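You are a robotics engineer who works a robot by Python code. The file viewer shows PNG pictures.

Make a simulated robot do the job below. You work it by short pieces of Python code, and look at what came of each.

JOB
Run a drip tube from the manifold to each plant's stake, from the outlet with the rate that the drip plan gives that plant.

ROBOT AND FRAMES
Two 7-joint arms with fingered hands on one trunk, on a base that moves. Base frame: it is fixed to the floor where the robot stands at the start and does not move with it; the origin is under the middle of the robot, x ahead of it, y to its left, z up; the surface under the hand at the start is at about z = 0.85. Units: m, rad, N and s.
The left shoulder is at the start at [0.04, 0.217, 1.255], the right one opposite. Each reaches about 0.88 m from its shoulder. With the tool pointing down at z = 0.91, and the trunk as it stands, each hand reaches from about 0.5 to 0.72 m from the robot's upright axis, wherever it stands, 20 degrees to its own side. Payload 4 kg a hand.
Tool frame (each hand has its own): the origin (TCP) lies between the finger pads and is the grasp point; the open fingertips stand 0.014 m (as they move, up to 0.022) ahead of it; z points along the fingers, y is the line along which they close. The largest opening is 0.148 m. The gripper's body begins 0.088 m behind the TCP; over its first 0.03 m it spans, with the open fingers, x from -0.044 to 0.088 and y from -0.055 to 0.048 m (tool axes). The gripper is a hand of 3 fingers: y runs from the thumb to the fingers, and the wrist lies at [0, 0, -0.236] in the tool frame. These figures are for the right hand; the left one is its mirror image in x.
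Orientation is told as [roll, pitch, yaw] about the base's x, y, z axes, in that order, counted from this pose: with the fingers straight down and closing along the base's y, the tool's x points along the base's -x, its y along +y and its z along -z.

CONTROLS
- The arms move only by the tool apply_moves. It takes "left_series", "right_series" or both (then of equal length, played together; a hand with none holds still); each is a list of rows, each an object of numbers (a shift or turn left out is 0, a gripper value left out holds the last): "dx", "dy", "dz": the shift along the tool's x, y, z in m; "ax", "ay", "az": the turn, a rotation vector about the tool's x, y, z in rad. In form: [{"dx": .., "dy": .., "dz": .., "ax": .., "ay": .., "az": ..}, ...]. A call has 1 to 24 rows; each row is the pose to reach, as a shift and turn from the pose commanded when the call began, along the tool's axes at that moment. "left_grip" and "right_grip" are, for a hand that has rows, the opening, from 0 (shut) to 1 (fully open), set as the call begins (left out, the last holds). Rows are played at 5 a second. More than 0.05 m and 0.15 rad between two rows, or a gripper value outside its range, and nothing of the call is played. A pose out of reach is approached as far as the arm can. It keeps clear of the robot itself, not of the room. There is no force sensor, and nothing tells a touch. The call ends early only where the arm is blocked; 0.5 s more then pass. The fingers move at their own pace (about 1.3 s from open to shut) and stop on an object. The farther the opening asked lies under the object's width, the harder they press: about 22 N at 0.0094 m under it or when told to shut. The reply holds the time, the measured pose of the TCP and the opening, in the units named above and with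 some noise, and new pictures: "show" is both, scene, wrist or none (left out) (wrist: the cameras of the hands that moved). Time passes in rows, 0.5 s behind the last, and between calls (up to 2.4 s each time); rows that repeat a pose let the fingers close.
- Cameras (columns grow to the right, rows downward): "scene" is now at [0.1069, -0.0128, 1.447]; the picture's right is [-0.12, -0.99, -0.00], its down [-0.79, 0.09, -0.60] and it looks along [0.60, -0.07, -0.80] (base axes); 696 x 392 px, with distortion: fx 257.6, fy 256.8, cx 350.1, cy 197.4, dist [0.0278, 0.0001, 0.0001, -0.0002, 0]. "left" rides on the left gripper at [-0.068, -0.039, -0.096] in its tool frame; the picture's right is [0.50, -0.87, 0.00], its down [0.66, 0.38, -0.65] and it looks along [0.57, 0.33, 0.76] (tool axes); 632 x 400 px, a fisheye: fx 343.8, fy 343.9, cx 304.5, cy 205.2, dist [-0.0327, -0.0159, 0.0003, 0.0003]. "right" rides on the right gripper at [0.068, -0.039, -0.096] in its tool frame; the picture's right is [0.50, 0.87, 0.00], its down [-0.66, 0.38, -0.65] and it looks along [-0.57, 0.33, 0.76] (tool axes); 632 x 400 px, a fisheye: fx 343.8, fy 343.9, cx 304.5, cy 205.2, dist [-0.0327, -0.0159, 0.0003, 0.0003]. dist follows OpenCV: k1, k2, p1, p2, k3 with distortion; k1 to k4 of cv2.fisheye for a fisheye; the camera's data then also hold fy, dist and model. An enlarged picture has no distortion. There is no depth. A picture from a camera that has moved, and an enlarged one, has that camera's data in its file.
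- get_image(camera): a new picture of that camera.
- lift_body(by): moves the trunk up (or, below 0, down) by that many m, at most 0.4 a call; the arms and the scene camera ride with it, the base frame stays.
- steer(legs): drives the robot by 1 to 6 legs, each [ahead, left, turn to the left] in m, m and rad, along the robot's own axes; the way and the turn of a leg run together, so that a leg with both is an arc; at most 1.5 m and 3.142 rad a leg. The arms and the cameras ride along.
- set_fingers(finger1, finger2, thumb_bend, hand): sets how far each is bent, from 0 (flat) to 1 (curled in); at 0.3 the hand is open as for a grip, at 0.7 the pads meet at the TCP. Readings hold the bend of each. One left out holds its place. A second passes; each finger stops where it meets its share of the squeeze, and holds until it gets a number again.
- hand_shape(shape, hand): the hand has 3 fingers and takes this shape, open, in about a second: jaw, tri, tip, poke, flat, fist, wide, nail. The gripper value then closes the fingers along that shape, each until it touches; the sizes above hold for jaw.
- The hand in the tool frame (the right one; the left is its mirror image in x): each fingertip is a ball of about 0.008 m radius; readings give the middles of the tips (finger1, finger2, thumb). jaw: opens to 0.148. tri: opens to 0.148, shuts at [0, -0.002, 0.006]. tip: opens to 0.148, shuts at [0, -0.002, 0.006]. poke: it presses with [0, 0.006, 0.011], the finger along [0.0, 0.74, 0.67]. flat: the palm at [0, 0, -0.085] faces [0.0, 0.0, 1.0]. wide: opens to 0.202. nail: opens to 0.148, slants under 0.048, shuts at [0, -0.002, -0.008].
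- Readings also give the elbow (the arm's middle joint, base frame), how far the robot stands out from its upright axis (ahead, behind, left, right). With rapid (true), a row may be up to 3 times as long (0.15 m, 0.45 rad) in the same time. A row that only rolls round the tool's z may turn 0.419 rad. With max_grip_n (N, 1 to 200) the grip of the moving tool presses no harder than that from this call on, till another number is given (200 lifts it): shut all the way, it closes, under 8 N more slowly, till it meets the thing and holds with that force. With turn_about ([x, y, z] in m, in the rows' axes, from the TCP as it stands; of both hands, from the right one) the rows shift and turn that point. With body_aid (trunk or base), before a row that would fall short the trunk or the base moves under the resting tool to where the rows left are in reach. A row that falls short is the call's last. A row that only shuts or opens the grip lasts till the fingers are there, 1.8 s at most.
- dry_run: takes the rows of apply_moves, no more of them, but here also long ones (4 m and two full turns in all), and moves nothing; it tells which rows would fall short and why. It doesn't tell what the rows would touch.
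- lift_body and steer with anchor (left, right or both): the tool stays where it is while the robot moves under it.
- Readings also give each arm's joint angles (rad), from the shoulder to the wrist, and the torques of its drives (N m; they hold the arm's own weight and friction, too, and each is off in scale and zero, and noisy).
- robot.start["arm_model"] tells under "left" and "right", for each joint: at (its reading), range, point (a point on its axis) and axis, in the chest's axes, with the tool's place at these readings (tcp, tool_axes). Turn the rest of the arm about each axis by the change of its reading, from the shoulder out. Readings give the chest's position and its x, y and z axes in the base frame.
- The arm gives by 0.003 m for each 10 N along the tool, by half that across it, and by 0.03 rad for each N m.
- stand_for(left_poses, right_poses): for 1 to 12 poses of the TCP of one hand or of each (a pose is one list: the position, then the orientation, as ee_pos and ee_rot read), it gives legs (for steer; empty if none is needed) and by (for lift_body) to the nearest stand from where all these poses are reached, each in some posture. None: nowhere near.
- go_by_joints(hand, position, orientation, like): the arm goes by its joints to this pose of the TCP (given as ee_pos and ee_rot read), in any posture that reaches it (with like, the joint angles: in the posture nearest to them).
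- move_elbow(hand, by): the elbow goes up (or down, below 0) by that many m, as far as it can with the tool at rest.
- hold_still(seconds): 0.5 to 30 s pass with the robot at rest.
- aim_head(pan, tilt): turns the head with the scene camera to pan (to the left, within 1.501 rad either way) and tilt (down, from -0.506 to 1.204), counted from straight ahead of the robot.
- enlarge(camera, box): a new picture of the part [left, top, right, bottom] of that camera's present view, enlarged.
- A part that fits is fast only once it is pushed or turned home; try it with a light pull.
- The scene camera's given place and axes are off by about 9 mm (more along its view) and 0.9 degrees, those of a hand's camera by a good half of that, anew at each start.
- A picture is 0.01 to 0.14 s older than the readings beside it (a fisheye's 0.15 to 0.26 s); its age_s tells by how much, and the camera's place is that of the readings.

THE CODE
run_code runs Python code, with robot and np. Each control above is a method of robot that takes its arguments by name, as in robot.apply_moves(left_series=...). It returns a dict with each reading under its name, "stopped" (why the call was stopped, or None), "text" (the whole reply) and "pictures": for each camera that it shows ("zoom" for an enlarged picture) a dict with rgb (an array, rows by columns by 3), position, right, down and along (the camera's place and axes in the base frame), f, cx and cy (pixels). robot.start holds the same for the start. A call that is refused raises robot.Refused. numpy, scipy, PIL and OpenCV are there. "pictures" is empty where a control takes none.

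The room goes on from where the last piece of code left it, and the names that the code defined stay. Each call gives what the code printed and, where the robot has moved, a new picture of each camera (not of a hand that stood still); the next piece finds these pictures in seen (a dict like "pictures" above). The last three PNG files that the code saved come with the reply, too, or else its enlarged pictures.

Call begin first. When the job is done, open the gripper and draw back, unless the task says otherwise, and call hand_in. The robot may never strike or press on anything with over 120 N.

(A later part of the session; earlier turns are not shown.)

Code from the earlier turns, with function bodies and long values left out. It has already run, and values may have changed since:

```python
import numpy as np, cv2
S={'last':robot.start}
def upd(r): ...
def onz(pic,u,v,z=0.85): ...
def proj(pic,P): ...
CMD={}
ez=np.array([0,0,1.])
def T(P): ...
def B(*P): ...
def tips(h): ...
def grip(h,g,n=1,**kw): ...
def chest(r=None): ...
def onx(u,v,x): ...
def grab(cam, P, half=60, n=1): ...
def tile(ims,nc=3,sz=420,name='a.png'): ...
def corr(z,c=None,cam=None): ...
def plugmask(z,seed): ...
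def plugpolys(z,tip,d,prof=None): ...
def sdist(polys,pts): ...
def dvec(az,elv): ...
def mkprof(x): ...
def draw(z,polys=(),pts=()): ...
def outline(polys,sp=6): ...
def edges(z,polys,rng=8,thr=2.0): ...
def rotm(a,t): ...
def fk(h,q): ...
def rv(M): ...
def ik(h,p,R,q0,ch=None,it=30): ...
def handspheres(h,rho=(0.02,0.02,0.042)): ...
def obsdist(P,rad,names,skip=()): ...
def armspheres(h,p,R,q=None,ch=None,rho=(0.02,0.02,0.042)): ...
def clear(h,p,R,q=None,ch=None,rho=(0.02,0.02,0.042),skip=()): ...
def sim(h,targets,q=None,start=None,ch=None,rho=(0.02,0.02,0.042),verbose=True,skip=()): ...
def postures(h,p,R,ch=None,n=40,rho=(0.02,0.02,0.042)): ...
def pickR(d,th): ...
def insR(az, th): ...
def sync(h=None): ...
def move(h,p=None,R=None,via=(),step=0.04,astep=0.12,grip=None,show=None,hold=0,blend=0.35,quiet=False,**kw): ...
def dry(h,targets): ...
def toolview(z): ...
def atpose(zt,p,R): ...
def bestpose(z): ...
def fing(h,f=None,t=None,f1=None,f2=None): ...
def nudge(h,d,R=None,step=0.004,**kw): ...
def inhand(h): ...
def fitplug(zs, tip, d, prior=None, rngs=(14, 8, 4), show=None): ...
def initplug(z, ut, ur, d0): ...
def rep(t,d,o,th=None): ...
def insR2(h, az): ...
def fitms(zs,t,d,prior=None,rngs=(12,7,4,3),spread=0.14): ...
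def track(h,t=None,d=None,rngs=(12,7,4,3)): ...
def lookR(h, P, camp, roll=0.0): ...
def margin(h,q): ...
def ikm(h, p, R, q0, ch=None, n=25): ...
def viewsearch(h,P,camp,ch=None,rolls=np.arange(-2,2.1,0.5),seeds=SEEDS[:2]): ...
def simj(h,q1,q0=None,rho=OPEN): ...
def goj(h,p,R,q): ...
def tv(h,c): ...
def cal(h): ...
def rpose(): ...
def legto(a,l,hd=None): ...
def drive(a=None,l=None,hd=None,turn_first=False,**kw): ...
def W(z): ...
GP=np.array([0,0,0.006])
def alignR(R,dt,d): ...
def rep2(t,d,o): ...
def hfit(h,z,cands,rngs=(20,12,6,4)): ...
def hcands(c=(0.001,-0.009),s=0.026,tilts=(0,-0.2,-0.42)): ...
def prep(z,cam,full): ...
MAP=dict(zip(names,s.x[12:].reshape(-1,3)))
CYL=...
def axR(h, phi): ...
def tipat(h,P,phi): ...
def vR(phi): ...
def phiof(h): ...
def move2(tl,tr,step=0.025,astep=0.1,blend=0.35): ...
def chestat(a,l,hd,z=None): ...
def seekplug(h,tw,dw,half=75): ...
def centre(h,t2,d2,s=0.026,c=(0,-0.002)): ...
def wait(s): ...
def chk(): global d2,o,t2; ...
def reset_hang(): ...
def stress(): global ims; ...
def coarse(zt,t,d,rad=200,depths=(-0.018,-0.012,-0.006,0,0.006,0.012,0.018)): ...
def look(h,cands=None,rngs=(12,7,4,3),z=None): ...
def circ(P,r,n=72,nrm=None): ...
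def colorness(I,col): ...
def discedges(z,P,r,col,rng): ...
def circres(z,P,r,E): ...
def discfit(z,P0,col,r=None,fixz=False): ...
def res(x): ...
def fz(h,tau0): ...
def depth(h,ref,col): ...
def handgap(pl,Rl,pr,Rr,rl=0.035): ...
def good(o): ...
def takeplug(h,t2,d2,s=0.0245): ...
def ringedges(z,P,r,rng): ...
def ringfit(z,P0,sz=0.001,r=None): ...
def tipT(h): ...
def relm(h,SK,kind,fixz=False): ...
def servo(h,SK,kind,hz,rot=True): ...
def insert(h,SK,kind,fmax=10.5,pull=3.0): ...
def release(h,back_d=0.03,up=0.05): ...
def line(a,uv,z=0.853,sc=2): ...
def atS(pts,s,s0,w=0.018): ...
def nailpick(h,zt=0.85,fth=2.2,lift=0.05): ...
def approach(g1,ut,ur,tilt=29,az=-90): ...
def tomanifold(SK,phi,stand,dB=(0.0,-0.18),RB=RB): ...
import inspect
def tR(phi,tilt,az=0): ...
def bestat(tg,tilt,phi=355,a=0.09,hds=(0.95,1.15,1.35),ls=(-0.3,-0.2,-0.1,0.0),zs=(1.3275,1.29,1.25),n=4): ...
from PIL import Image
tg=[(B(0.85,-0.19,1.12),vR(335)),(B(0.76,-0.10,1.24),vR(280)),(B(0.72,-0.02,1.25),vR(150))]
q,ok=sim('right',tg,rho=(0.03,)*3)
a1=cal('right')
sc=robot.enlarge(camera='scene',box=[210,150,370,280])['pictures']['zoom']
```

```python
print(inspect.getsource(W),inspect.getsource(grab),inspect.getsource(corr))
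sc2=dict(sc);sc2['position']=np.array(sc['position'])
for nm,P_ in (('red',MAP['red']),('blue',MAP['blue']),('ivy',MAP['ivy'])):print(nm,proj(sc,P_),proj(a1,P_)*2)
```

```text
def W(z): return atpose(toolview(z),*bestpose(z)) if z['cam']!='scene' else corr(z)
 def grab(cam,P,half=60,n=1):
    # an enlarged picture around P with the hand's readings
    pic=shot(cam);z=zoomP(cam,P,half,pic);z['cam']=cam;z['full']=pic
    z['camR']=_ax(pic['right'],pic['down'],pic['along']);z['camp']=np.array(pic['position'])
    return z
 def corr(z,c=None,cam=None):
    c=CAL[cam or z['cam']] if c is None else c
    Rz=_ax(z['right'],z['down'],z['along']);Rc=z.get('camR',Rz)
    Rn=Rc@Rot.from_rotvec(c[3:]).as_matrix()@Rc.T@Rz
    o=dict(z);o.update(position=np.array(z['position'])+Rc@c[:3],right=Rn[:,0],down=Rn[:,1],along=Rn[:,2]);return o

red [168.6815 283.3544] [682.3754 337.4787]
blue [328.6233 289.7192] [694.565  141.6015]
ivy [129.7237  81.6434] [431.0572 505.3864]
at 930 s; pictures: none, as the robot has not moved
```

```python
offS=np.array([339-328.6,279-289.7]);offR=np.array([689-694.6,141-141.6])
polyS=np.array([(278,256),(281,243),(292,233),(320,222),(350,219),(372,217),(400,203),(425,188),(447,160),(455,130),(446,108),(428,88),(395,81),(365,82),(335,89),(315,103),(299,118)],float)-offS
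def dpoly(u,Pl):
    A,Bv=Pl[:-1],Pl[1:];t=np.clip(((u-A)*(Bv-A)).sum(1)/((Bv-A)**2).sum(1),0,1);return np.linalg.norm(A+(Bv-A)*t[:,None]-u,axis=1).min()
for uv in [(700,231),(712,205),(714,165),(720,120),(708,85),(680,47),(640,22),(590,0),(520,0),(470,35),(430,72),(424,120),(432,185),(455,238),(490,262)]:
    u=(np.array(uv)-offR)/2;zs=np.arange(0.86,1.15,0.002);d=np.array([dpoly(proj(sc,onz(a1,u[0],u[1],z_)),polyS) for z_ in zs])
    idx=[i for i in range(1,len(zs)-1) if d[i]<d[i-1] and d[i]<=d[i+1] and d[i]<4]
    print(uv,[np.round(T(onz(a1,u[0],u[1],zs[i])),3).tolist() for i in idx])
```

```text
(700, 231) [[0.652, 0.104, 0.928], [0.656, 0.091, 0.954], [0.684, 0.009, 1.126]]
(712, 205) [[0.654, 0.063, 0.976], [0.681, -0.004, 1.132]]
(714, 165) [[0.656, 0.035, 0.984], [0.682, -0.019, 1.132]]
(720, 120) [[0.655, 0.006, 0.99], [0.681, -0.036, 1.134]]
(708, 85) [[0.664, -0.015, 0.996], [0.685, -0.046, 1.128]]
(680, 47) [[0.679, -0.036, 0.998], [0.693, -0.057, 1.116]]
(640, 22) [[0.7, -0.049, 1.0], [0.705, -0.062, 1.094]]
(590, 0) [[0.724, -0.061, 1.008], [0.723, -0.066, 1.056]]
(520, 0) [[0.758, -0.062, 1.004], [0.757, -0.063, 1.012]]
(470, 35) [[0.803, -0.029, 0.898], [0.779, -0.048, 1.026]]
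(430, 72) [[0.799, -0.032, 1.028]]
(424, 120) [[0.803, -0.008, 1.03]]
(432, 185) [[0.803, 0.027, 1.03]]
(455, 238) [[0.795, 0.059, 1.028]]
(490, 262) [[0.777, 0.074, 1.028]]
at 930 s; pictures: none, as the robot has not moved
```

```python
tg=[(B(0.63,0.02,1.15),vR(300)),(B(0.60,0.02,1.04),vR(330)),(B(0.60,0.02,0.955),vR(330)),(B(0.725,0.0,0.955),vR(330))]
q,ok=sim('right',tg,rho=(0.008,)*3)
```

```text
[0.63 0.02 1.15] q [ 1.86  1.24 -1.77  1.9  -2.1   1.97 -0.93] err 0.0 [(0.072, 'signC', 'j2'), (0.138, 'signB', 'tip'), (0.161, 'aloeleaf', 'tip')]
[0.6  0.02 1.04] q [ 1.63  1.21 -1.85  1.99 -2.13  1.62 -1.17] err 0.0 [(0.042, 'signC', 'j2'), (0.056, 'signB', 'j2'), (0.096, 'fernleaf', 'cam')]
[0.6   0.02  0.955] q [ 1.44  1.16 -1.88  1.91 -2.17  1.39 -1.07] err 0.0 [(0.042, 'signB', 'j2'), (0.042, 'signC', 'j2'), (0.056, 'fernleaf', 'cam')]
[0.725 0.    0.955] q [ 1.45  1.21 -1.88  1.51 -1.97  1.35 -1.54] err 0.0 [(0.017, 'aloeleaf', 'j2'), (0.028, 'aloepot', 'j3'), (0.04, 'aloestake', 'j2')]
at 930 s; pictures: none, as the robot has not moved
```

```python
CYL['aloestake']=(0.7554,0.0936,0.016,1.025);CYL['fernstake']=(0.4716,0.191,0.016,1.025)
CYL['gplug']=(0.659,0.164,0.007,0.925);CYL['yplug']=(0.659,0.1085,0.007,0.925)
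tg=[(B(0.63,0.02,1.15),vR(300)),(B(0.60,0.02,1.04),vR(345)),(B(0.60,0.02,0.955),vR(345)),(B(0.72,-0.01,0.955),vR(345))]
q,ok=sim('right',tg,rho=(0.008,)*3)
grip('right',0.02,n=5)
move('right',*tg[2],via=tg[:2],step=0.025,astep=0.13)
z1=robot.enlarge(camera='scene',box=[210,150,370,280])['pictures']['zoom']
move('right',*tg[3],step=0.012)
z2=robot.enlarge(camera='scene',box=[210,150,370,280])['pictures']['zoom']
Image.fromarray(np.vstack([z1['rgb'],z2['rgb']])).save('a.png')
```

```text
[0.63 0.02 1.15] q [ 1.86  1.24 -1.77  1.9  -2.1   1.97 -0.93] err 0.0 [(0.072, 'signC', 'j2'), (0.138, 'signB', 'tip'), (0.161, 'aloeleaf', 'tip')]
[0.6  0.02 1.04] q [ 1.66  1.21 -1.88  1.99 -2.12  1.61 -1.43] err 0.0 [(0.049, 'signC', 'j2'), (0.065, 'signB', 'j2'), (0.089, 'fernleaf', 'cam')]
[0.6   0.02  0.955] q [ 1.46  1.16 -1.91  1.91 -2.16  1.38 -1.32] err 0.0 [(0.047, 'fernleaf', 'cam'), (0.047, 'signC', 'fore'), (0.053, 'signB', 'j2')]
[ 0.72  -0.01   0.955] q [ 1.47  1.24 -1.92  1.56 -1.98  1.33 -1.78] err 0.0 [(0.025, 'aloeleaf', 'j2'), (0.035, 'aloepot', 'j3'), (0.037, 'aloestake', 'cam')]
right at T [0.6009 0.0202 0.952 ] err [ 0.0009  0.0002 -0.003 ] aerr 0.006 q [ 1.44  1.16 -1.88  1.92 -2.19  1.4  -1.31]
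right at T [ 0.7198 -0.0092  0.9556] err [-0.0002  0.0008  0.0006] aerr 0.003 q [ 1.44  1.25 -1.87  1.58 -2.    1.35 -1.76]
at 946 s; pictures: scene, right, a.png
```

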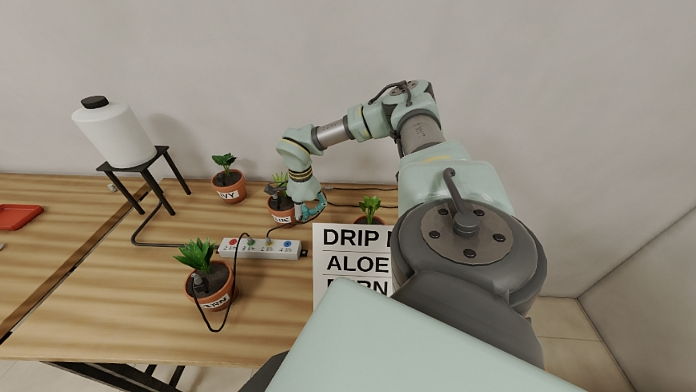

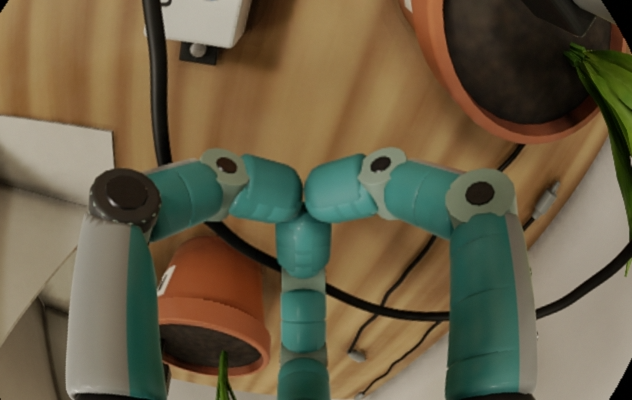

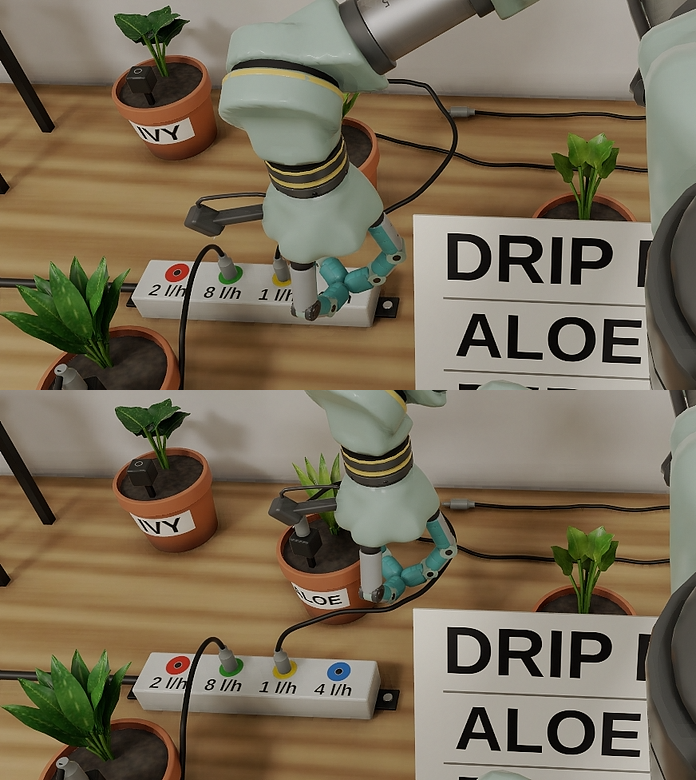

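```python
tg=[(B(0.72,-0.01,1.12),vR(345)),(B(0.85,-0.18,1.12),vR(345)),(B(0.86,-0.19,0.93),vR(355))]
q,ok=sim('right',tg,rho=(0.01,)*3)
move('right',*tg[0],step=0.015);move('right',*tg[2],via=[tg[1]],step=0.025,grip=0.2);wait(0.6)
a=cal('right');Image.fromarray(a['rgb']).resize((1264,800),Image.LANCZOS).save('a.png')
```

```text
[ 0.72 -0.01  1.12] q [ 1.83  1.32 -1.84  1.66 -2.11  1.87 -2.  ] err 0.0 [(0.025, 'aloeleaf', 'j2'), (0.041, 'aloestake', 'j2'), (0.048, 'aloepot', 'tip')]
[ 0.85 -0.18  1.12] q [ 1.93  1.57 -1.87  1.28 -2.24  1.99 -2.67] err 0.0 [(0.095, 'wall', 'wrist'), (0.097, 'aloeleaf', 'tip'), (0.097, 'mintleaf', 'tip')]
[ 0.86 -0.19  0.93] q [ 1.46  1.4  -2.15  1.05 -1.51  1.14 -2.67] err 0.0 [(0.055, 'mintleaf', 'j2'), (0.066, 'table', 'tip'), (0.067, 'mintpot', 'j2')]
right at T [ 0.7217 -0.0109  1.1191] err [ 0.0017 -0.0009 -0.0009] aerr 0.004 q [ 1.81  1.33 -1.8   1.68 -2.13  1.9  -1.99]
right at T [ 0.8608 -0.1903  0.9277] err [ 0.0008 -0.0003 -0.0023] aerr 0.01 q [ 1.43  1.43 -2.09  1.09 -1.55  1.15 -2.65]
at 954 s; pictures: scene, right, a.png
```

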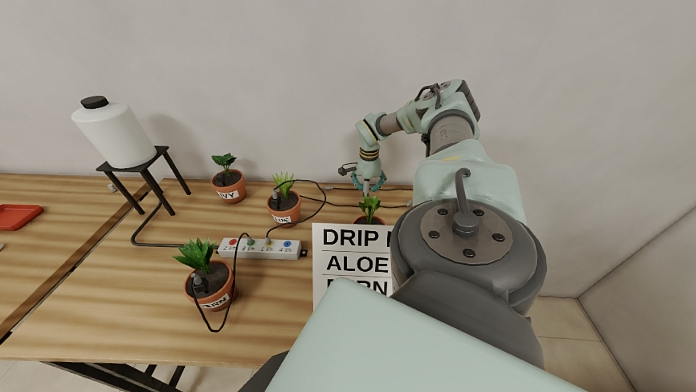

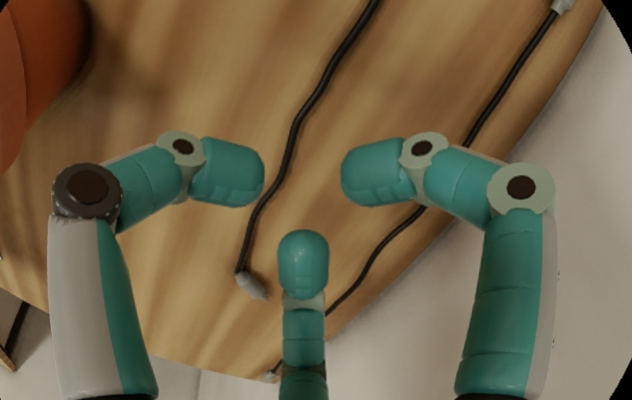

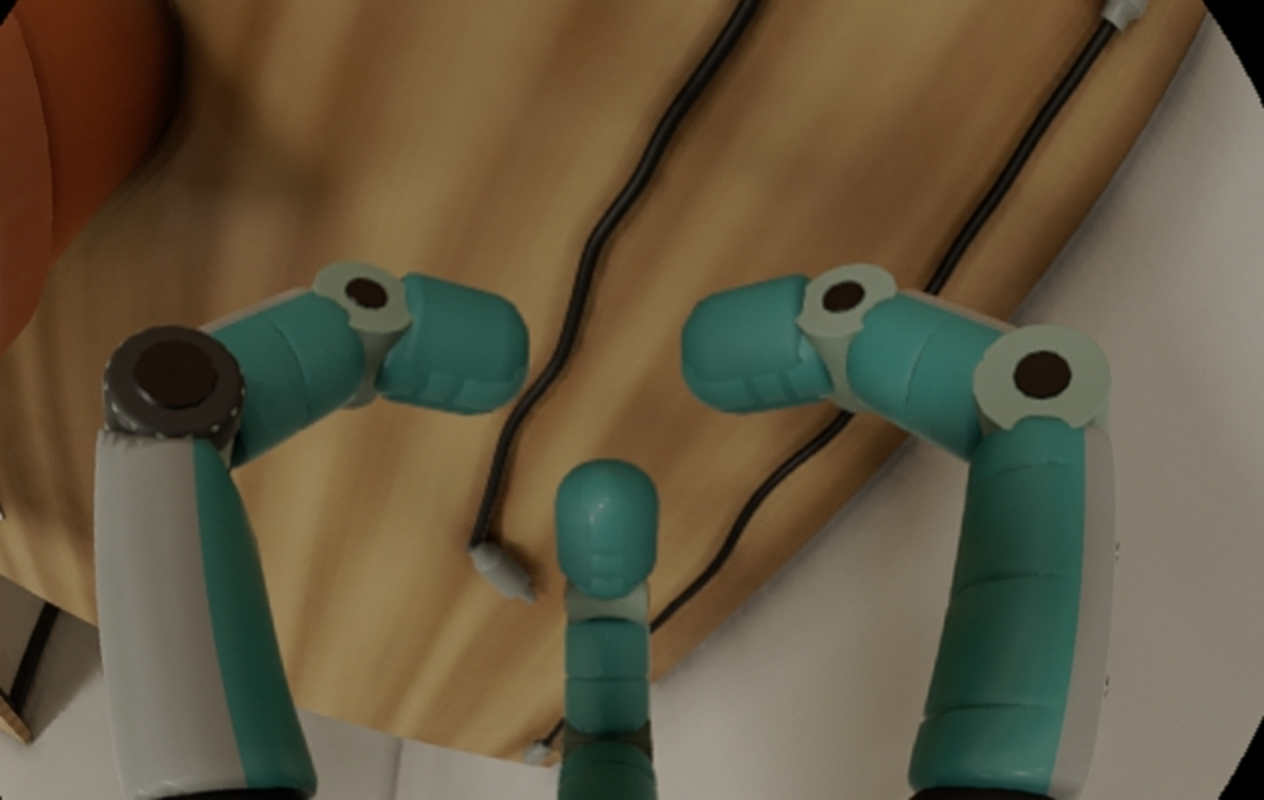

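```python
pts,s=line(a,[(477,545),(492,490),(507,437),(530,402),(560,362),(577,310),(589,255),(606,225),(634,190),(660,140),(690,92),(720,52),(750,0)])
G,azt=atS(pts,s,0.15);print(T(G),azt)
Rg=vR(np.clip(azt-90,-12,0));pg=np.r_[G[:2],0.85]+Rg[:,1]*0.004
q,ok=sim('right',[(pg+ez*0.003,Rg)],rho=(0.02,)*3,skip=('table',))
if ok:
    move('right',pg+ez*0.02,Rg,step=0.012);nailpick('right',zt=0.851,lift=0.04)
```

```text
[[ 0.8718 -0.3421  0.853   0.    ]
 [ 0.8673 -0.3072  0.853   0.0353]
 [ 0.8637 -0.279   0.853   0.0636]
 [ 0.8655 -0.2609  0.853   0.0819]
 [ 0.8683 -0.2416  0.853   0.1014]
 [ 0.8656 -0.2217  0.853   0.1215]
 [ 0.8613 -0.2033  0.853   0.1404]
 [ 0.8617 -0.1927  0.853   0.151 ]
 [ 0.8641 -0.1799  0.853   0.164 ]
 [ 0.8639 -0.1639  0.853   0.18  ]
 [ 0.8648 -0.1484  0.853   0.1955]
 [ 0.8665 -0.1351  0.853   0.2089]
 [ 0.8666 -0.1189  0.853   0.2251]]
[ 0.8617 -0.1936  0.853 ] 88.60026125326628
[ 0.8657 -0.1937  0.853 ] q [ 1.1   1.23 -2.06  0.77 -1.17  0.99 -2.9 ] err 0.0 [(0.054, 'mintleaf', 'fore'), (0.062, 'mintpot', 'j2'), (0.078, 'signC', 'upper')]
right at T [ 0.8648 -0.1908  0.8699] err [-0.0009  0.0029 -0.0001] aerr 0.004 q [ 1.18  1.3  -2.05  0.89 -1.29  1.   -2.82]
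z cmd 0.8540 meas 0.8554 F [ 1.  -0.  -2.2]
z cmd 0.8528 meas 0.8537 F [ 0.3 -0.   0.1]
z cmd 0.8516 meas 0.8508 F [0.  0.4 0.8]
z cmd 0.8504 meas 0.8506 F [ 0.2 -0.1 -0.6]
z cmd 0.8492 meas 0.8511 F [ 0.7  0.6 -0.3]
z cmd 0.8480 meas 0.8508 F [0.5 1.  0.9]
z cmd 0.8468 meas 0.8507 F [1.  1.6 4.1]
right nail 0.0007 [0.73, 0.74, 0.63] [[0.0081, 0.0047, -0.0077], [-0.0071, 0.0047, -0.0061], [-0.0003, -0.0106, -0.0072]]
right nail 0.0 [0.73, 0.74, 0.63] [[0.0081, 0.0047, -0.0077], [-0.0071, 0.0047, -0.0061], [-0.0008, -0.0094, -0.0073]]
at 965 s; pictures: scene, right, a.png
```

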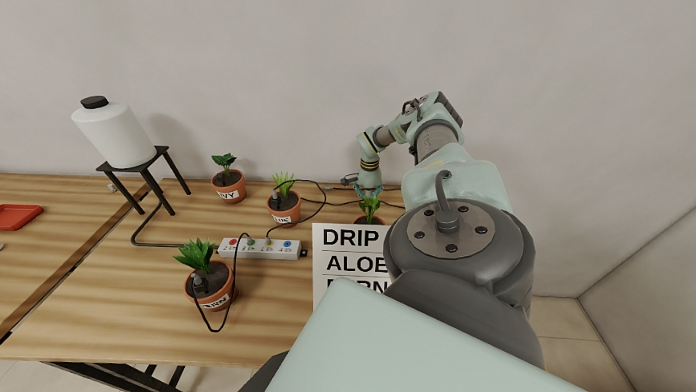

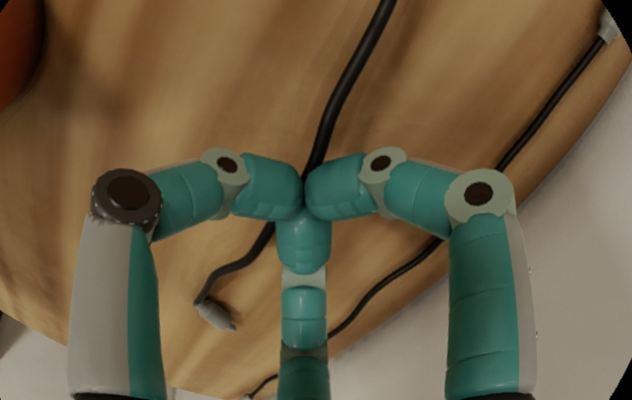

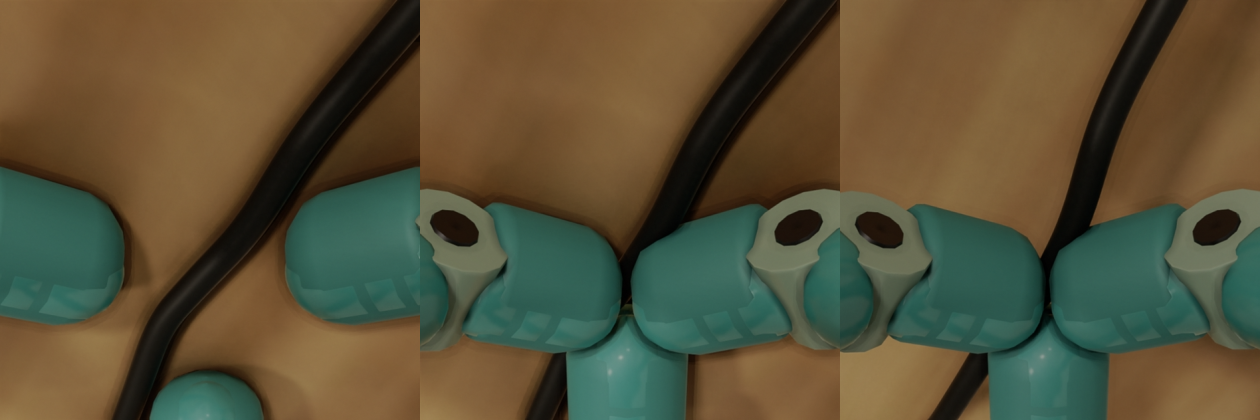

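```python
tg=[(B(0.87,-0.20,1.05),vR(350)),(B(0.86,-0.20,1.20),vR(330))]
q,ok=sim('right',tg,rho=(0.01,)*3)
for hd in (1.15,0.8):
    print(hd);sim('right',[(B(0.82,-0.20,1.30),vR(305)),(B(0.76,-0.16,1.40),vR(280))],q=q,start=tg[-1],ch=chestat(0.088,-0.2,hd),rho=(0.01,)*3)
for hd,l in ((0.5,-0.1),(0.3,0.0)):
    print(hd);sim('right',[(B(0.70,-0.13,1.42),vR(270)),(B(0.63,-0.03,1.46),vR(240))],q=q,start=(B(0.76,-0.16,1.40),vR(280)),ch=chestat(0.088,l,hd),rho=(0.01,)*3)
```

```text
[ 0.87 -0.2   1.05] q [ 1.75  1.55 -1.95  1.16 -1.99  1.66 -2.72] err 0.0 [(0.05, 'table', 'tip'), (0.063, 'mintleaf', 'j2'), (0.069, 'mintpot', 'j2')]
[ 0.86 -0.2   1.2 ] q [ 2.04  1.54 -1.7   1.18 -2.61  2.41 -2.76] err 0.0 [(0.077, 'wall', 'wrist'), (0.091, 'mintleaf', 'j2'), (0.136, 'signC', 'upper')]
1.15
[ 0.82 -0.2   1.3 ] q [ 2.95  1.41 -2.49  1.22 -2.84  2.83 -2.58] err 0.002 [(0.093, 'wall', 'j2'), (0.149, 'signC', 'upper'), (0.188, 'mintleaf', 'tip')]
[ 0.76 -0.16  1.4 ] q [ 2.95  1.15 -2.55  1.2  -2.56  2.84 -2.  ] err 0.017 [(0.127, 'wall', 'cam'), (0.173, 'signC', 'upper'), (0.255, 'signB', 'upper')]
0.8
[ 0.82 -0.2   1.3 ] q [ 2.08  0.94 -1.83  0.95 -2.33  2.39 -2.3 ] err 0.0 [(0.093, 'wall', 'j2'), (0.176, 'signC', 'upper'), (0.188, 'mintleaf', 'tip')]
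[ 0.76 -0.16  1.4 ] q [ 2.28  0.81 -1.9   0.96 -2.43  2.69 -1.96] err 0.0 [(0.127, 'wall', 'cam'), (0.197, 'signC', 'upper'), (0.263, 'mintleaf', 'tip')]
0.5
[ 0.7  -0.13  1.42] q [ 2.19  0.62 -1.66  1.02 -2.54  2.84 -1.89] err 0.0 [(0.168, 'wall', 'cam'), (0.235, 'signC', 'upper'), (0.297, 'signB', 'upper')]
[ 0.63 -0.03  1.46] q [ 2.25  0.41 -1.65  1.   -2.39  2.84 -1.14] err 0.0 [(0.213, 'wall', 'cam'), (0.242, 'signC', 'upper'), (0.3, 'signB', 'upper')]
0.3
[ 0.7  -0.13  1.42] q [ 2.15  0.53 -1.65  0.88 -2.58  2.84 -2.15] err 0.0 [(0.168, 'wall', 'cam'), (0.256, 'signC', 'upper'), (0.314, 'signB', 'upper')]
[ 0.63 -0.03  1.46] q [ 2.24  0.39 -1.64  1.   -2.39  2.84 -1.32] err 0.0 [(0.213, 'wall', 'cam'), (0.262, 'signC', 'upper'), (0.317, 'signB', 'upper')]
at 965 s; pictures: none, as the robot has not moved
```

```python
move('right',*tg[1],via=[tg[0]],step=0.015,astep=0.08)
z1=robot.enlarge(camera='scene',box=[240,90,440,260])['pictures']['zoom']
drive(hd=0.8,anchor='right')
move('right',B(0.75,-0.18,1.40),vR(280),via=[(B(0.82,-0.20,1.30),vR(305))],step=0.015,astep=0.08)
upd(robot.aim_head(pan=-0.7,tilt=0.6));Image.fromarray(z1['rgb']).save('a.png')
```

```text
right at T [ 0.8585 -0.1992  1.2004] err [-0.0015  0.0008  0.0004] aerr 0.005 q [ 1.88  1.55 -1.52  1.21 -2.64  2.45 -2.78]
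robot at [ 0.089 -0.196  0.79 ] [0.622, 0.276, 0.598, 0.611]
right at T [ 0.75   -0.1814  1.4014] err [-0.     -0.0014  0.0014] aerr 0.005 q [ 2.4   0.88 -2.01  1.12 -2.29  2.62 -1.83]
at 981 s; pictures: scene, right, left, a.png
```

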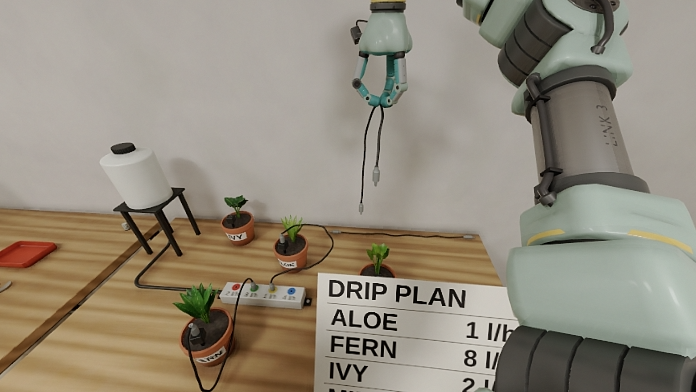

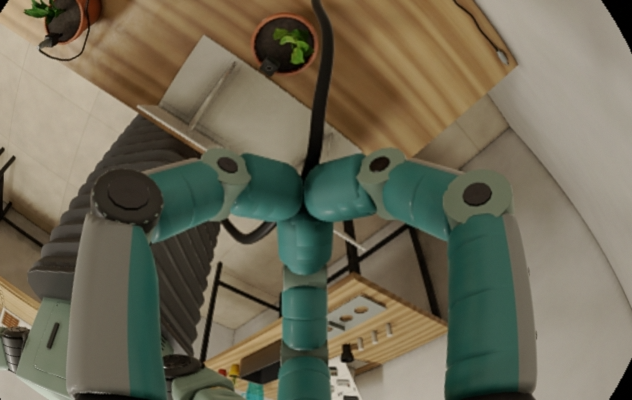

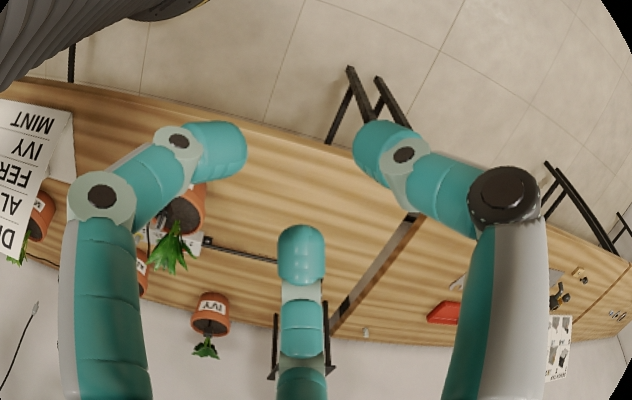

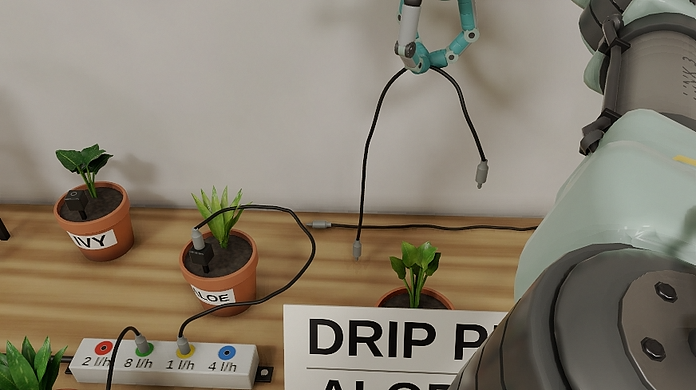

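```python
def relp(x,y,z):
    a0,l0,hd=rpose();return B(a0+x*np.cos(hd)-y*np.sin(hd),l0+x*np.sin(hd)+y*np.cos(hd),z)
print(T(CMD['left'][0]),phiof('left'))
Rl=vR(270+np.degrees(rpose()[2]))
q,ok=sim('left',[(relp(0.42,0.42,1.25),Rl)],rho=(0.04,)*3)
if ok:move('left',relp(0.42,0.42,1.25),Rl,step=0.03)
move('right',B(0.70,-0.14,1.43),vR(265),step=0.015,astep=0.06)
drive(0.07,-0.12,0.3,turn_first=True,anchor='right')
tg=[(B(0.62,-0.02,1.44),vR(240)),(B(0.60,0.02,1.44),vR(160))]
q,ok=sim('right',tg,rho=(0.01,)*3)
```

```text
[0.1308 0.3161 1.283 ] 319.3656227101723
[0.0863 0.3979 1.25  ] q [ 2.29  1.16 -2.05  1.78 -1.99  2.11  1.41] err 0.0 [(0.392, 'fernleaf', 'tip'), (0.407, 'fernstake', 'tip'), (0.442, 'fernpot', 'tip')]
left at T [0.0839 0.3992 1.2508] err [-0.0025  0.0012  0.0008] aerr 0.002 q [ 2.3   1.19 -2.04  1.79 -2.01  2.14  1.39]
right at T [ 0.697  -0.1425  1.4304] err [-0.003  -0.0025  0.0004] aerr 0.006 q [ 2.47  0.79 -2.03  1.21 -2.16  2.62 -1.41]
robot at [ 0.067 -0.121  0.393] [0.682, 0.276, 0.619, 0.384]
[ 0.62 -0.02  1.44] q [ 2.24  0.19 -1.81  0.81 -2.01  2.53 -1.01] err 0.0 [(0.213, 'wall', 'cam'), (0.272, 'signC', 'upper'), (0.322, 'signB', 'upper')]
[0.6  0.02 1.44] q [ 2.18  0.1  -1.64  0.75 -2.24  2.67  0.35] err 0.0 [(0.273, 'signC', 'upper'), (0.274, 'wall', 'cam'), (0.322, 'signB', 'upper')]
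at 992 s; pictures: scene, right, left
```

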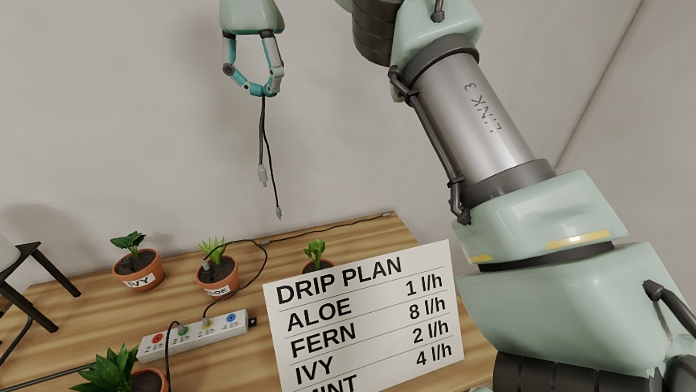

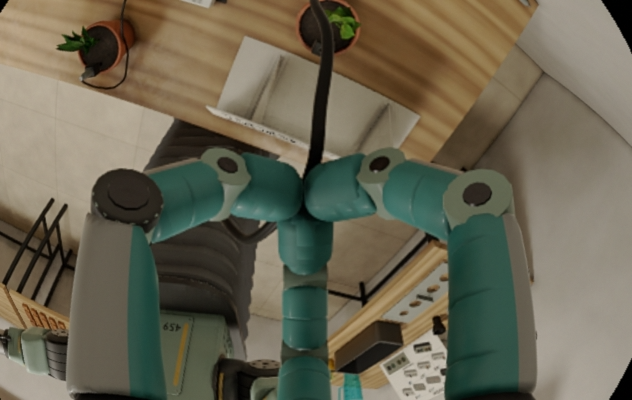

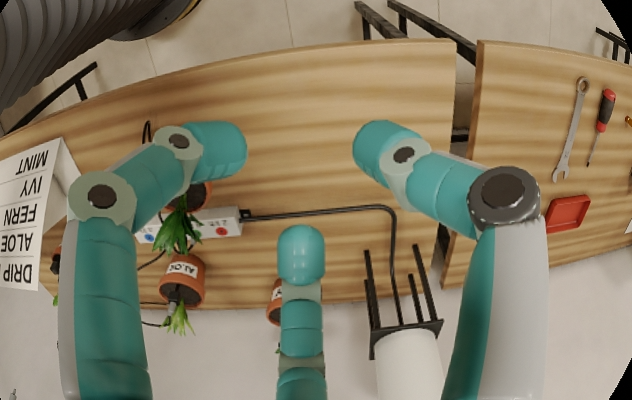

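```python
move('right',*tg[1],via=[tg[0]],step=0.02,astep=0.1)
drive(0.02,0.30);drive(0.0,0.52,0.0,turn_first=True)
print(T(CMD['right'][0]),phiof('right'),T(CMD['left'][0]))
RB0=vR(115);RA=insR(-np.pi/2,np.radians(61))
q,ok=sim('right',[(B(0.53,0.42,1.30),RB0)],rho=(0.01,)*3)
q2,ok2=sim('left',[(B(0.46,0.56,1.0),RA)],rho=(0.04,)*3)
upd(robot.aim_head(pan=-0.1,tilt=0.7));0
```

```text
right at T [0.6007 0.018  1.4397] err [ 0.0007 -0.002  -0.0003] aerr 0.003 q [ 2.2   0.1  -1.65  0.77 -2.22  2.66  0.37]
robot at [0.023 0.302 0.386] [0.597, 0.276, 0.619, 0.295]
robot at [ 0.006  0.528 -0.003] [0.597, 0.276, 0.619, 0.295]
[0.5471 0.4492 1.4426] 137.61279277537142 [0.4268 0.9472 1.2508]
[0.53 0.42 1.3 ] q [ 1.82  0.37 -1.32  1.39 -2.39  2.52  1.21] err 0.0 [(0.21, 'tank', 'j2'), (0.272, 'fernleaf', 'tip'), (0.335, 'fernstake', 'tip')]
[0.46 0.56 1.  ] q [ 1.36  0.6  -1.71  1.85 -1.92  1.05  2.5 ] err 0.0 [(0.117, 'table', 'tip'), (0.225, 'tank', 'j2'), (0.275, 'fernleaf', 'tip')]
at 1009 s; pictures: scene, right, left
```

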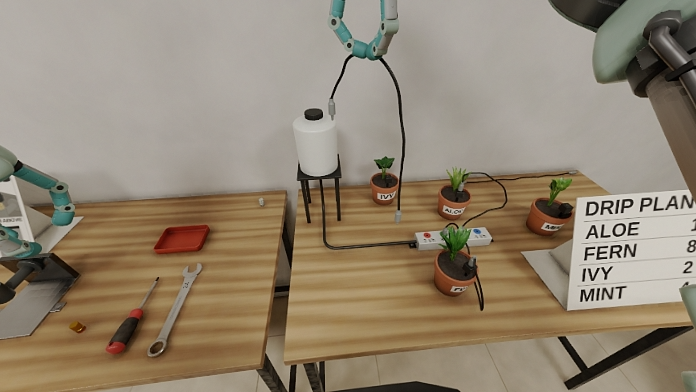

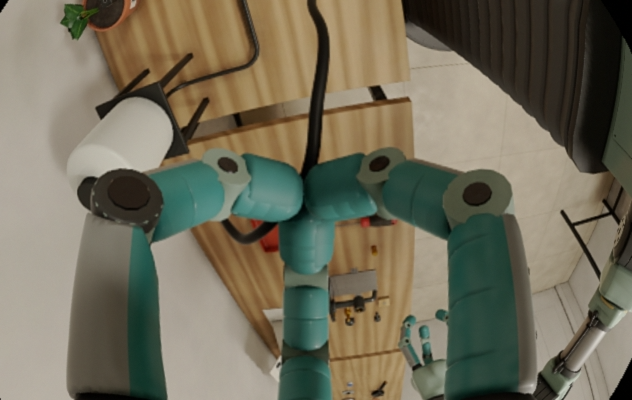

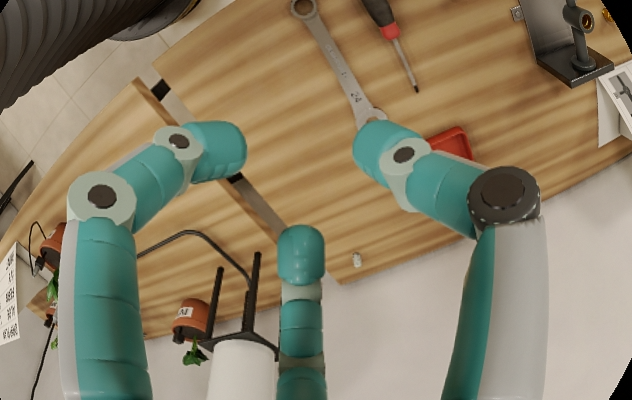

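```python
move('right',B(0.53,0.44,1.30),RB0,step=0.015,astep=0.06)
move('left',B(0.46,0.54,1.0),RA,via=[(B(0.45,0.66,1.08),RA)],step=0.03,grip=0.45);wait(3)
g1=grab('left',B(0.48,0.37,0.98),110);Image.fromarray(g1['rgb']).save('a.png')
```

```text
right at T [0.5286 0.4413 1.3011] err [-0.0014  0.0013  0.0011] aerr 0.002 q [ 1.86  0.33 -1.38  1.38 -2.28  2.43  1.31]
left at T [0.4582 0.5398 1.0018] err [-0.0018 -0.0002  0.0018] aerr 0.004 q [ 1.4   0.56 -1.75  1.86 -1.92  1.01  2.58]
at 1020 s; pictures: scene, right, left, a.png
```

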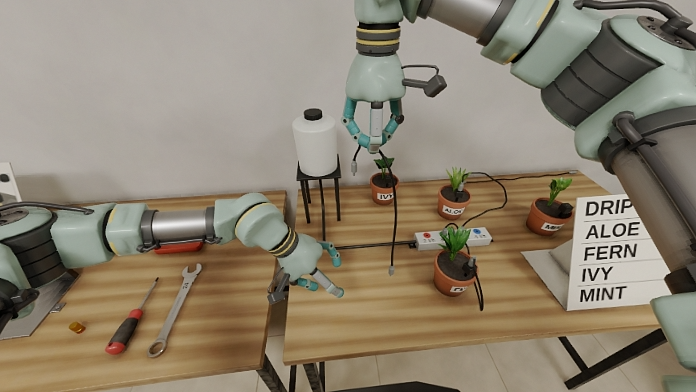

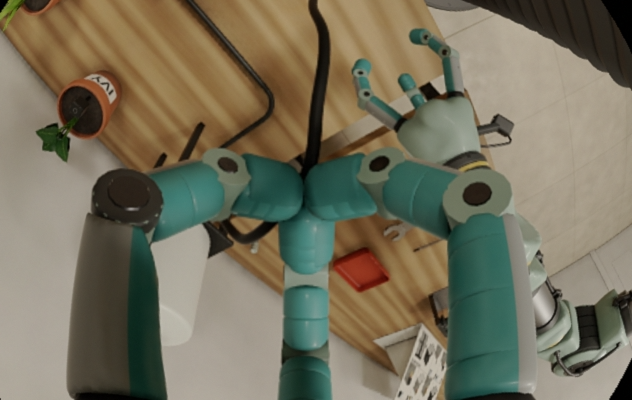

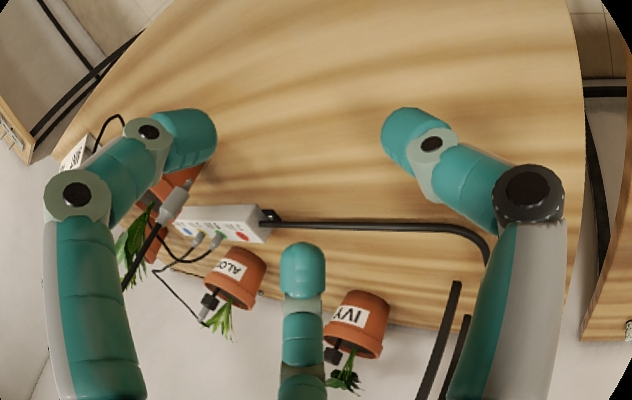

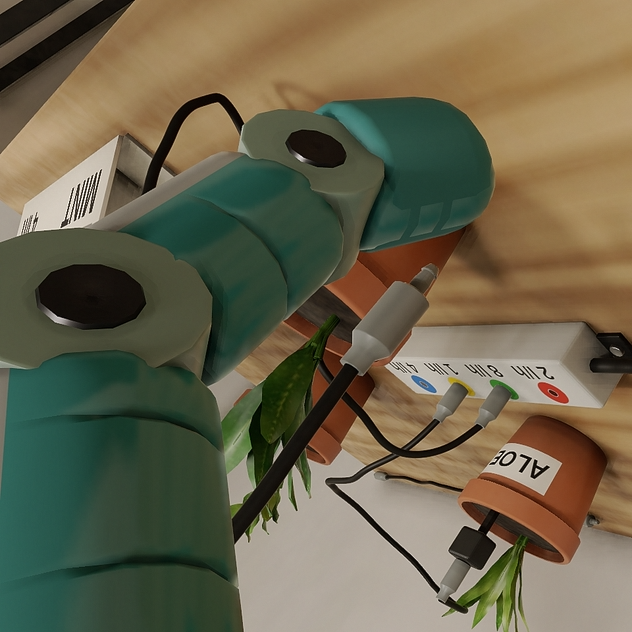

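```python
t2,d2=approach(g1,(433,265),(352,368),tilt=27)
t2,d2,o=look('left',[(t2,d2)]);tile([S['im']],1,600)
```

```text
[0.4794 0.3863 0.9573] [-0.0069 -0.0177 -0.9998] [61] 0.3 50
dir in tool [-0.0069 -0.4381  0.8989] (0.05, 'wrist', 'tip')
[0.4796 0.3894 0.9871] q [ 1.37  0.12 -1.74  1.47 -1.93  1.05  2.64] err 0.0 [(0.103, 'fernleaf', 'tip'), (0.106, 'table', 'tip'), (0.113, 'fernpot', 'tip')]
left at T [0.4803 0.4267 0.9892] err [0.0007 0.0023 0.0021] aerr 0.007 q [ 1.39  0.23 -1.75  1.6  -1.94  1.04  2.66]
tool [0.0011 0.0222 0.0448] [-0.0077 -0.4609  0.8874] world [0.4807 0.3855 0.9579] [-0.0102  0.0058 -0.9999] [162] 0.45 141
tip [0.0012 0.0223 0.045 ] tilt x,y [ -0.5 -27.5] at tips s 0.044 xy [0.0015 0.0426] [133] 0.45 119
at 1022 s; pictures: scene, left, a.png
```

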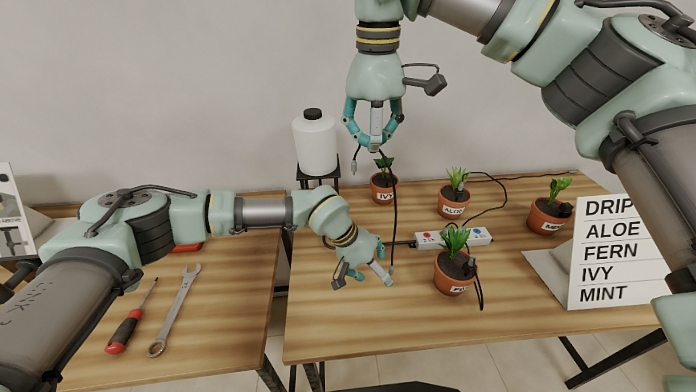

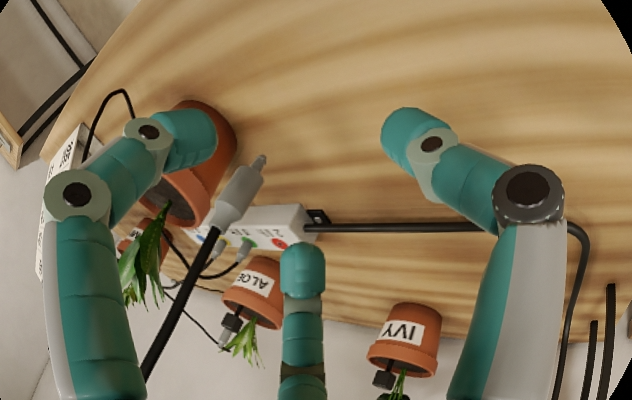

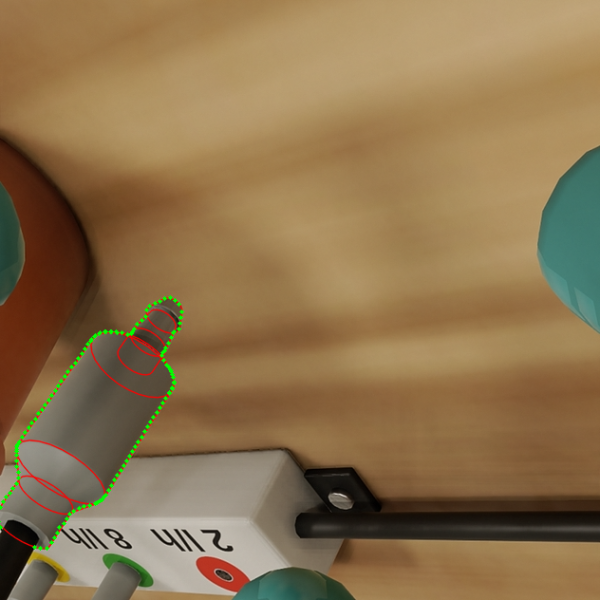

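```python
ok=takeplug('left',t2,d2);print(ok)
```

```text
tip [ 0.0003 -0.0083  0.0296] tilt x,y [ -0.3 -27.1] at tips s 0.0265 xy [0.0004 0.0038] [156] 0.3 147
tip [ 0.0002 -0.0074  0.0299] tilt x,y [ -0.2 -27.1] at tips s 0.0269 xy [0.0003 0.0049] [157] 0.06 147
tip [ 0.0005 -0.0059  0.0295] tilt x,y [ -0.3 -27.2] at tips s 0.0264 xy [0.0007 0.0062] [156] 0.07 145
tip [ 0.0004 -0.004   0.0299] tilt x,y [ -0.5 -27.3] at tips s 0.027 xy [0.0006 0.0084] [157] 0.07 146
not centred
False
at 1033 s; pictures: scene, left, a.png
```

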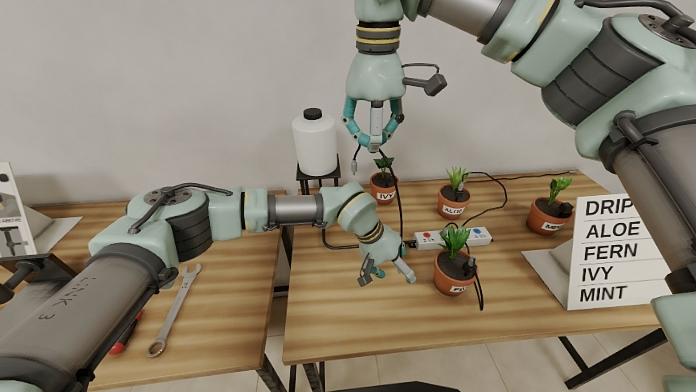

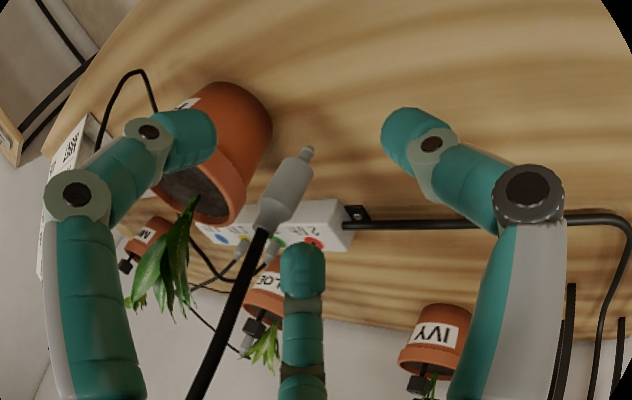

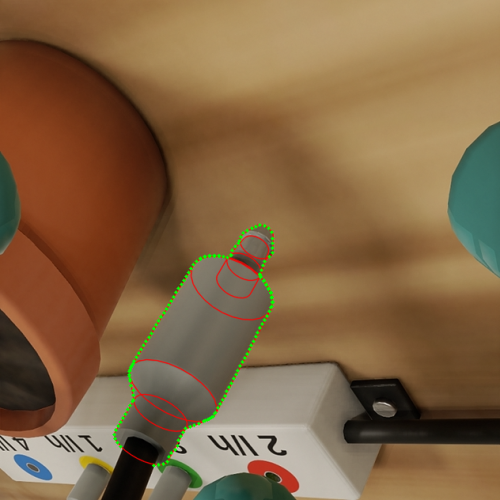

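```python
RA=insR(-np.pi/2,np.radians(90-32));p_,R_=CMD['left']
tw=B(0.4807,0.3855,0.9579);pg=tw+ez*0.0245-RA@GP
sim('left',[(pg,RA)],rho=(0.04,)*3)
move('left',pg+B(0,0.025,0),RA,step=0.012);wait(3)
t2,d2,o,tw,dw=seekplug('left',tw,-ez)
if good(o):ok=takeplug('left',t2,d2);print(ok)
```

```text
[0.4807 0.3887 0.9875] q [ 1.33  0.17 -1.7   1.5  -1.92  0.98  2.62] err 0.0 [(0.103, 'fernleaf', 'tip'), (0.103, 'table', 'tip'), (0.113, 'fernpot', 'tip')]
left at T [0.4799 0.4146 0.9881] err [-0.0008  0.0009  0.0006] aerr 0.005 q [ 1.34  0.25 -1.7   1.59 -1.94  0.98  2.64]
tool [0.0001 0.0088 0.0419] [-0.0115 -0.5286  0.8488] world [0.4797 0.384  0.9577] [-0.0099 -0.0027 -0.9999] [172] 0.47 140
tip [-0.0004 -0.0136  0.0255] tilt x,y [ -0.7 -32.2] at tips s 0.023 xy [-0.0001 -0.0014] [163] 0.3 142
tip [-0.     -0.0137  0.0254] tilt x,y [ -0.1 -33. ] at tips s 0.0231 xy [ 0.     -0.0011] [130] 0.35 119
left tri 0.0108 [0.67, 0.67, 0.67] [[-0.0126, 0.0072, 0.0059], [0.0121, 0.0071, 0.005], [-0.0001, -0.0122, 0.0045]]
tip [ 0.0086 -0.0229  0.0139] tilt x,y [17.6  0.8] at tips s 0.0083 xy [ 0.0061 -0.0231] [99] 0.72 47
False
at 1049 s; pictures: scene, left, a.png
```

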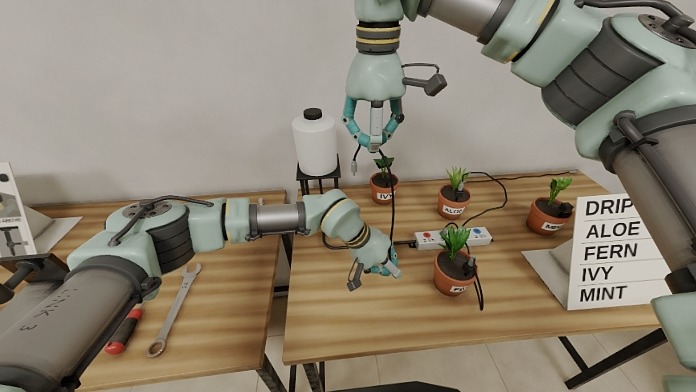

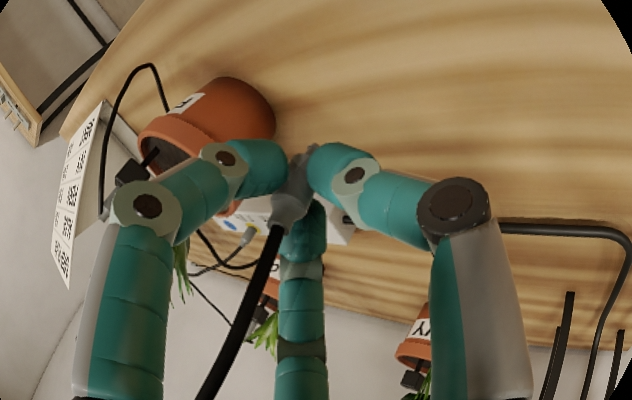

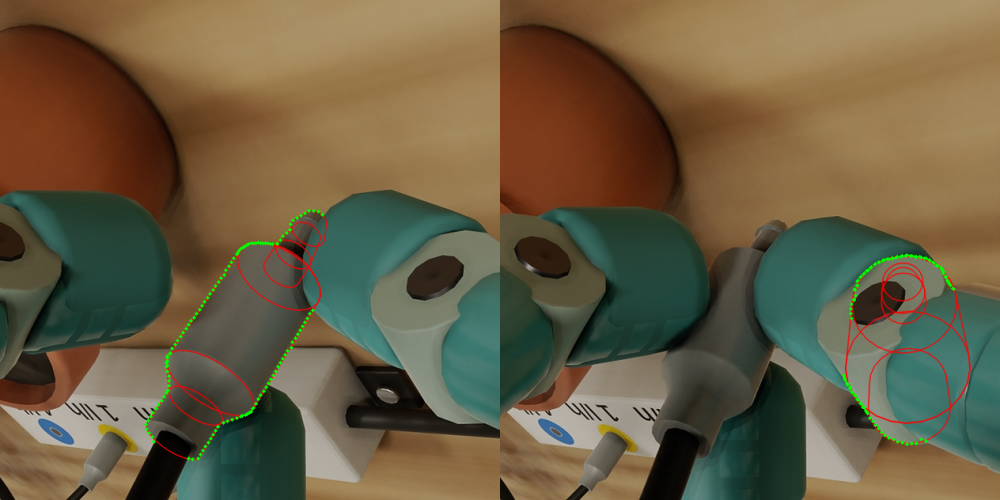

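```python
tips('left')
cs=[]
for s_ in (0.019,0.022,0.025):
    for ty in (-20,-26,-32):
        for tx in (-4,2):
            d=np.array([np.tan(np.radians(tx)),np.tan(np.radians(ty)),1]);d/=np.linalg.norm(d);cs.append((np.array([0,0.001,0.006])+d*s_,d))
t2,d2,o=hfit('left',inhand('left'),cs,(10,6,4,3));rep2(t2,d2,o);tile([o['ims'][0]],1,600)
```

```text
left tri 0.0108 [0.67, 0.67, 0.67] [[-0.0126, 0.0072, 0.0059], [0.0121, 0.0071, 0.005], [-0.0001, -0.0122, 0.0045]]
tip [ 0.0004 -0.0065  0.0291] tilt x,y [  0.6 -20.4] at tips s 0.0247 xy [0.0001 0.0021] [98] 0.44 80
at 1049 s; pictures: a.png
```

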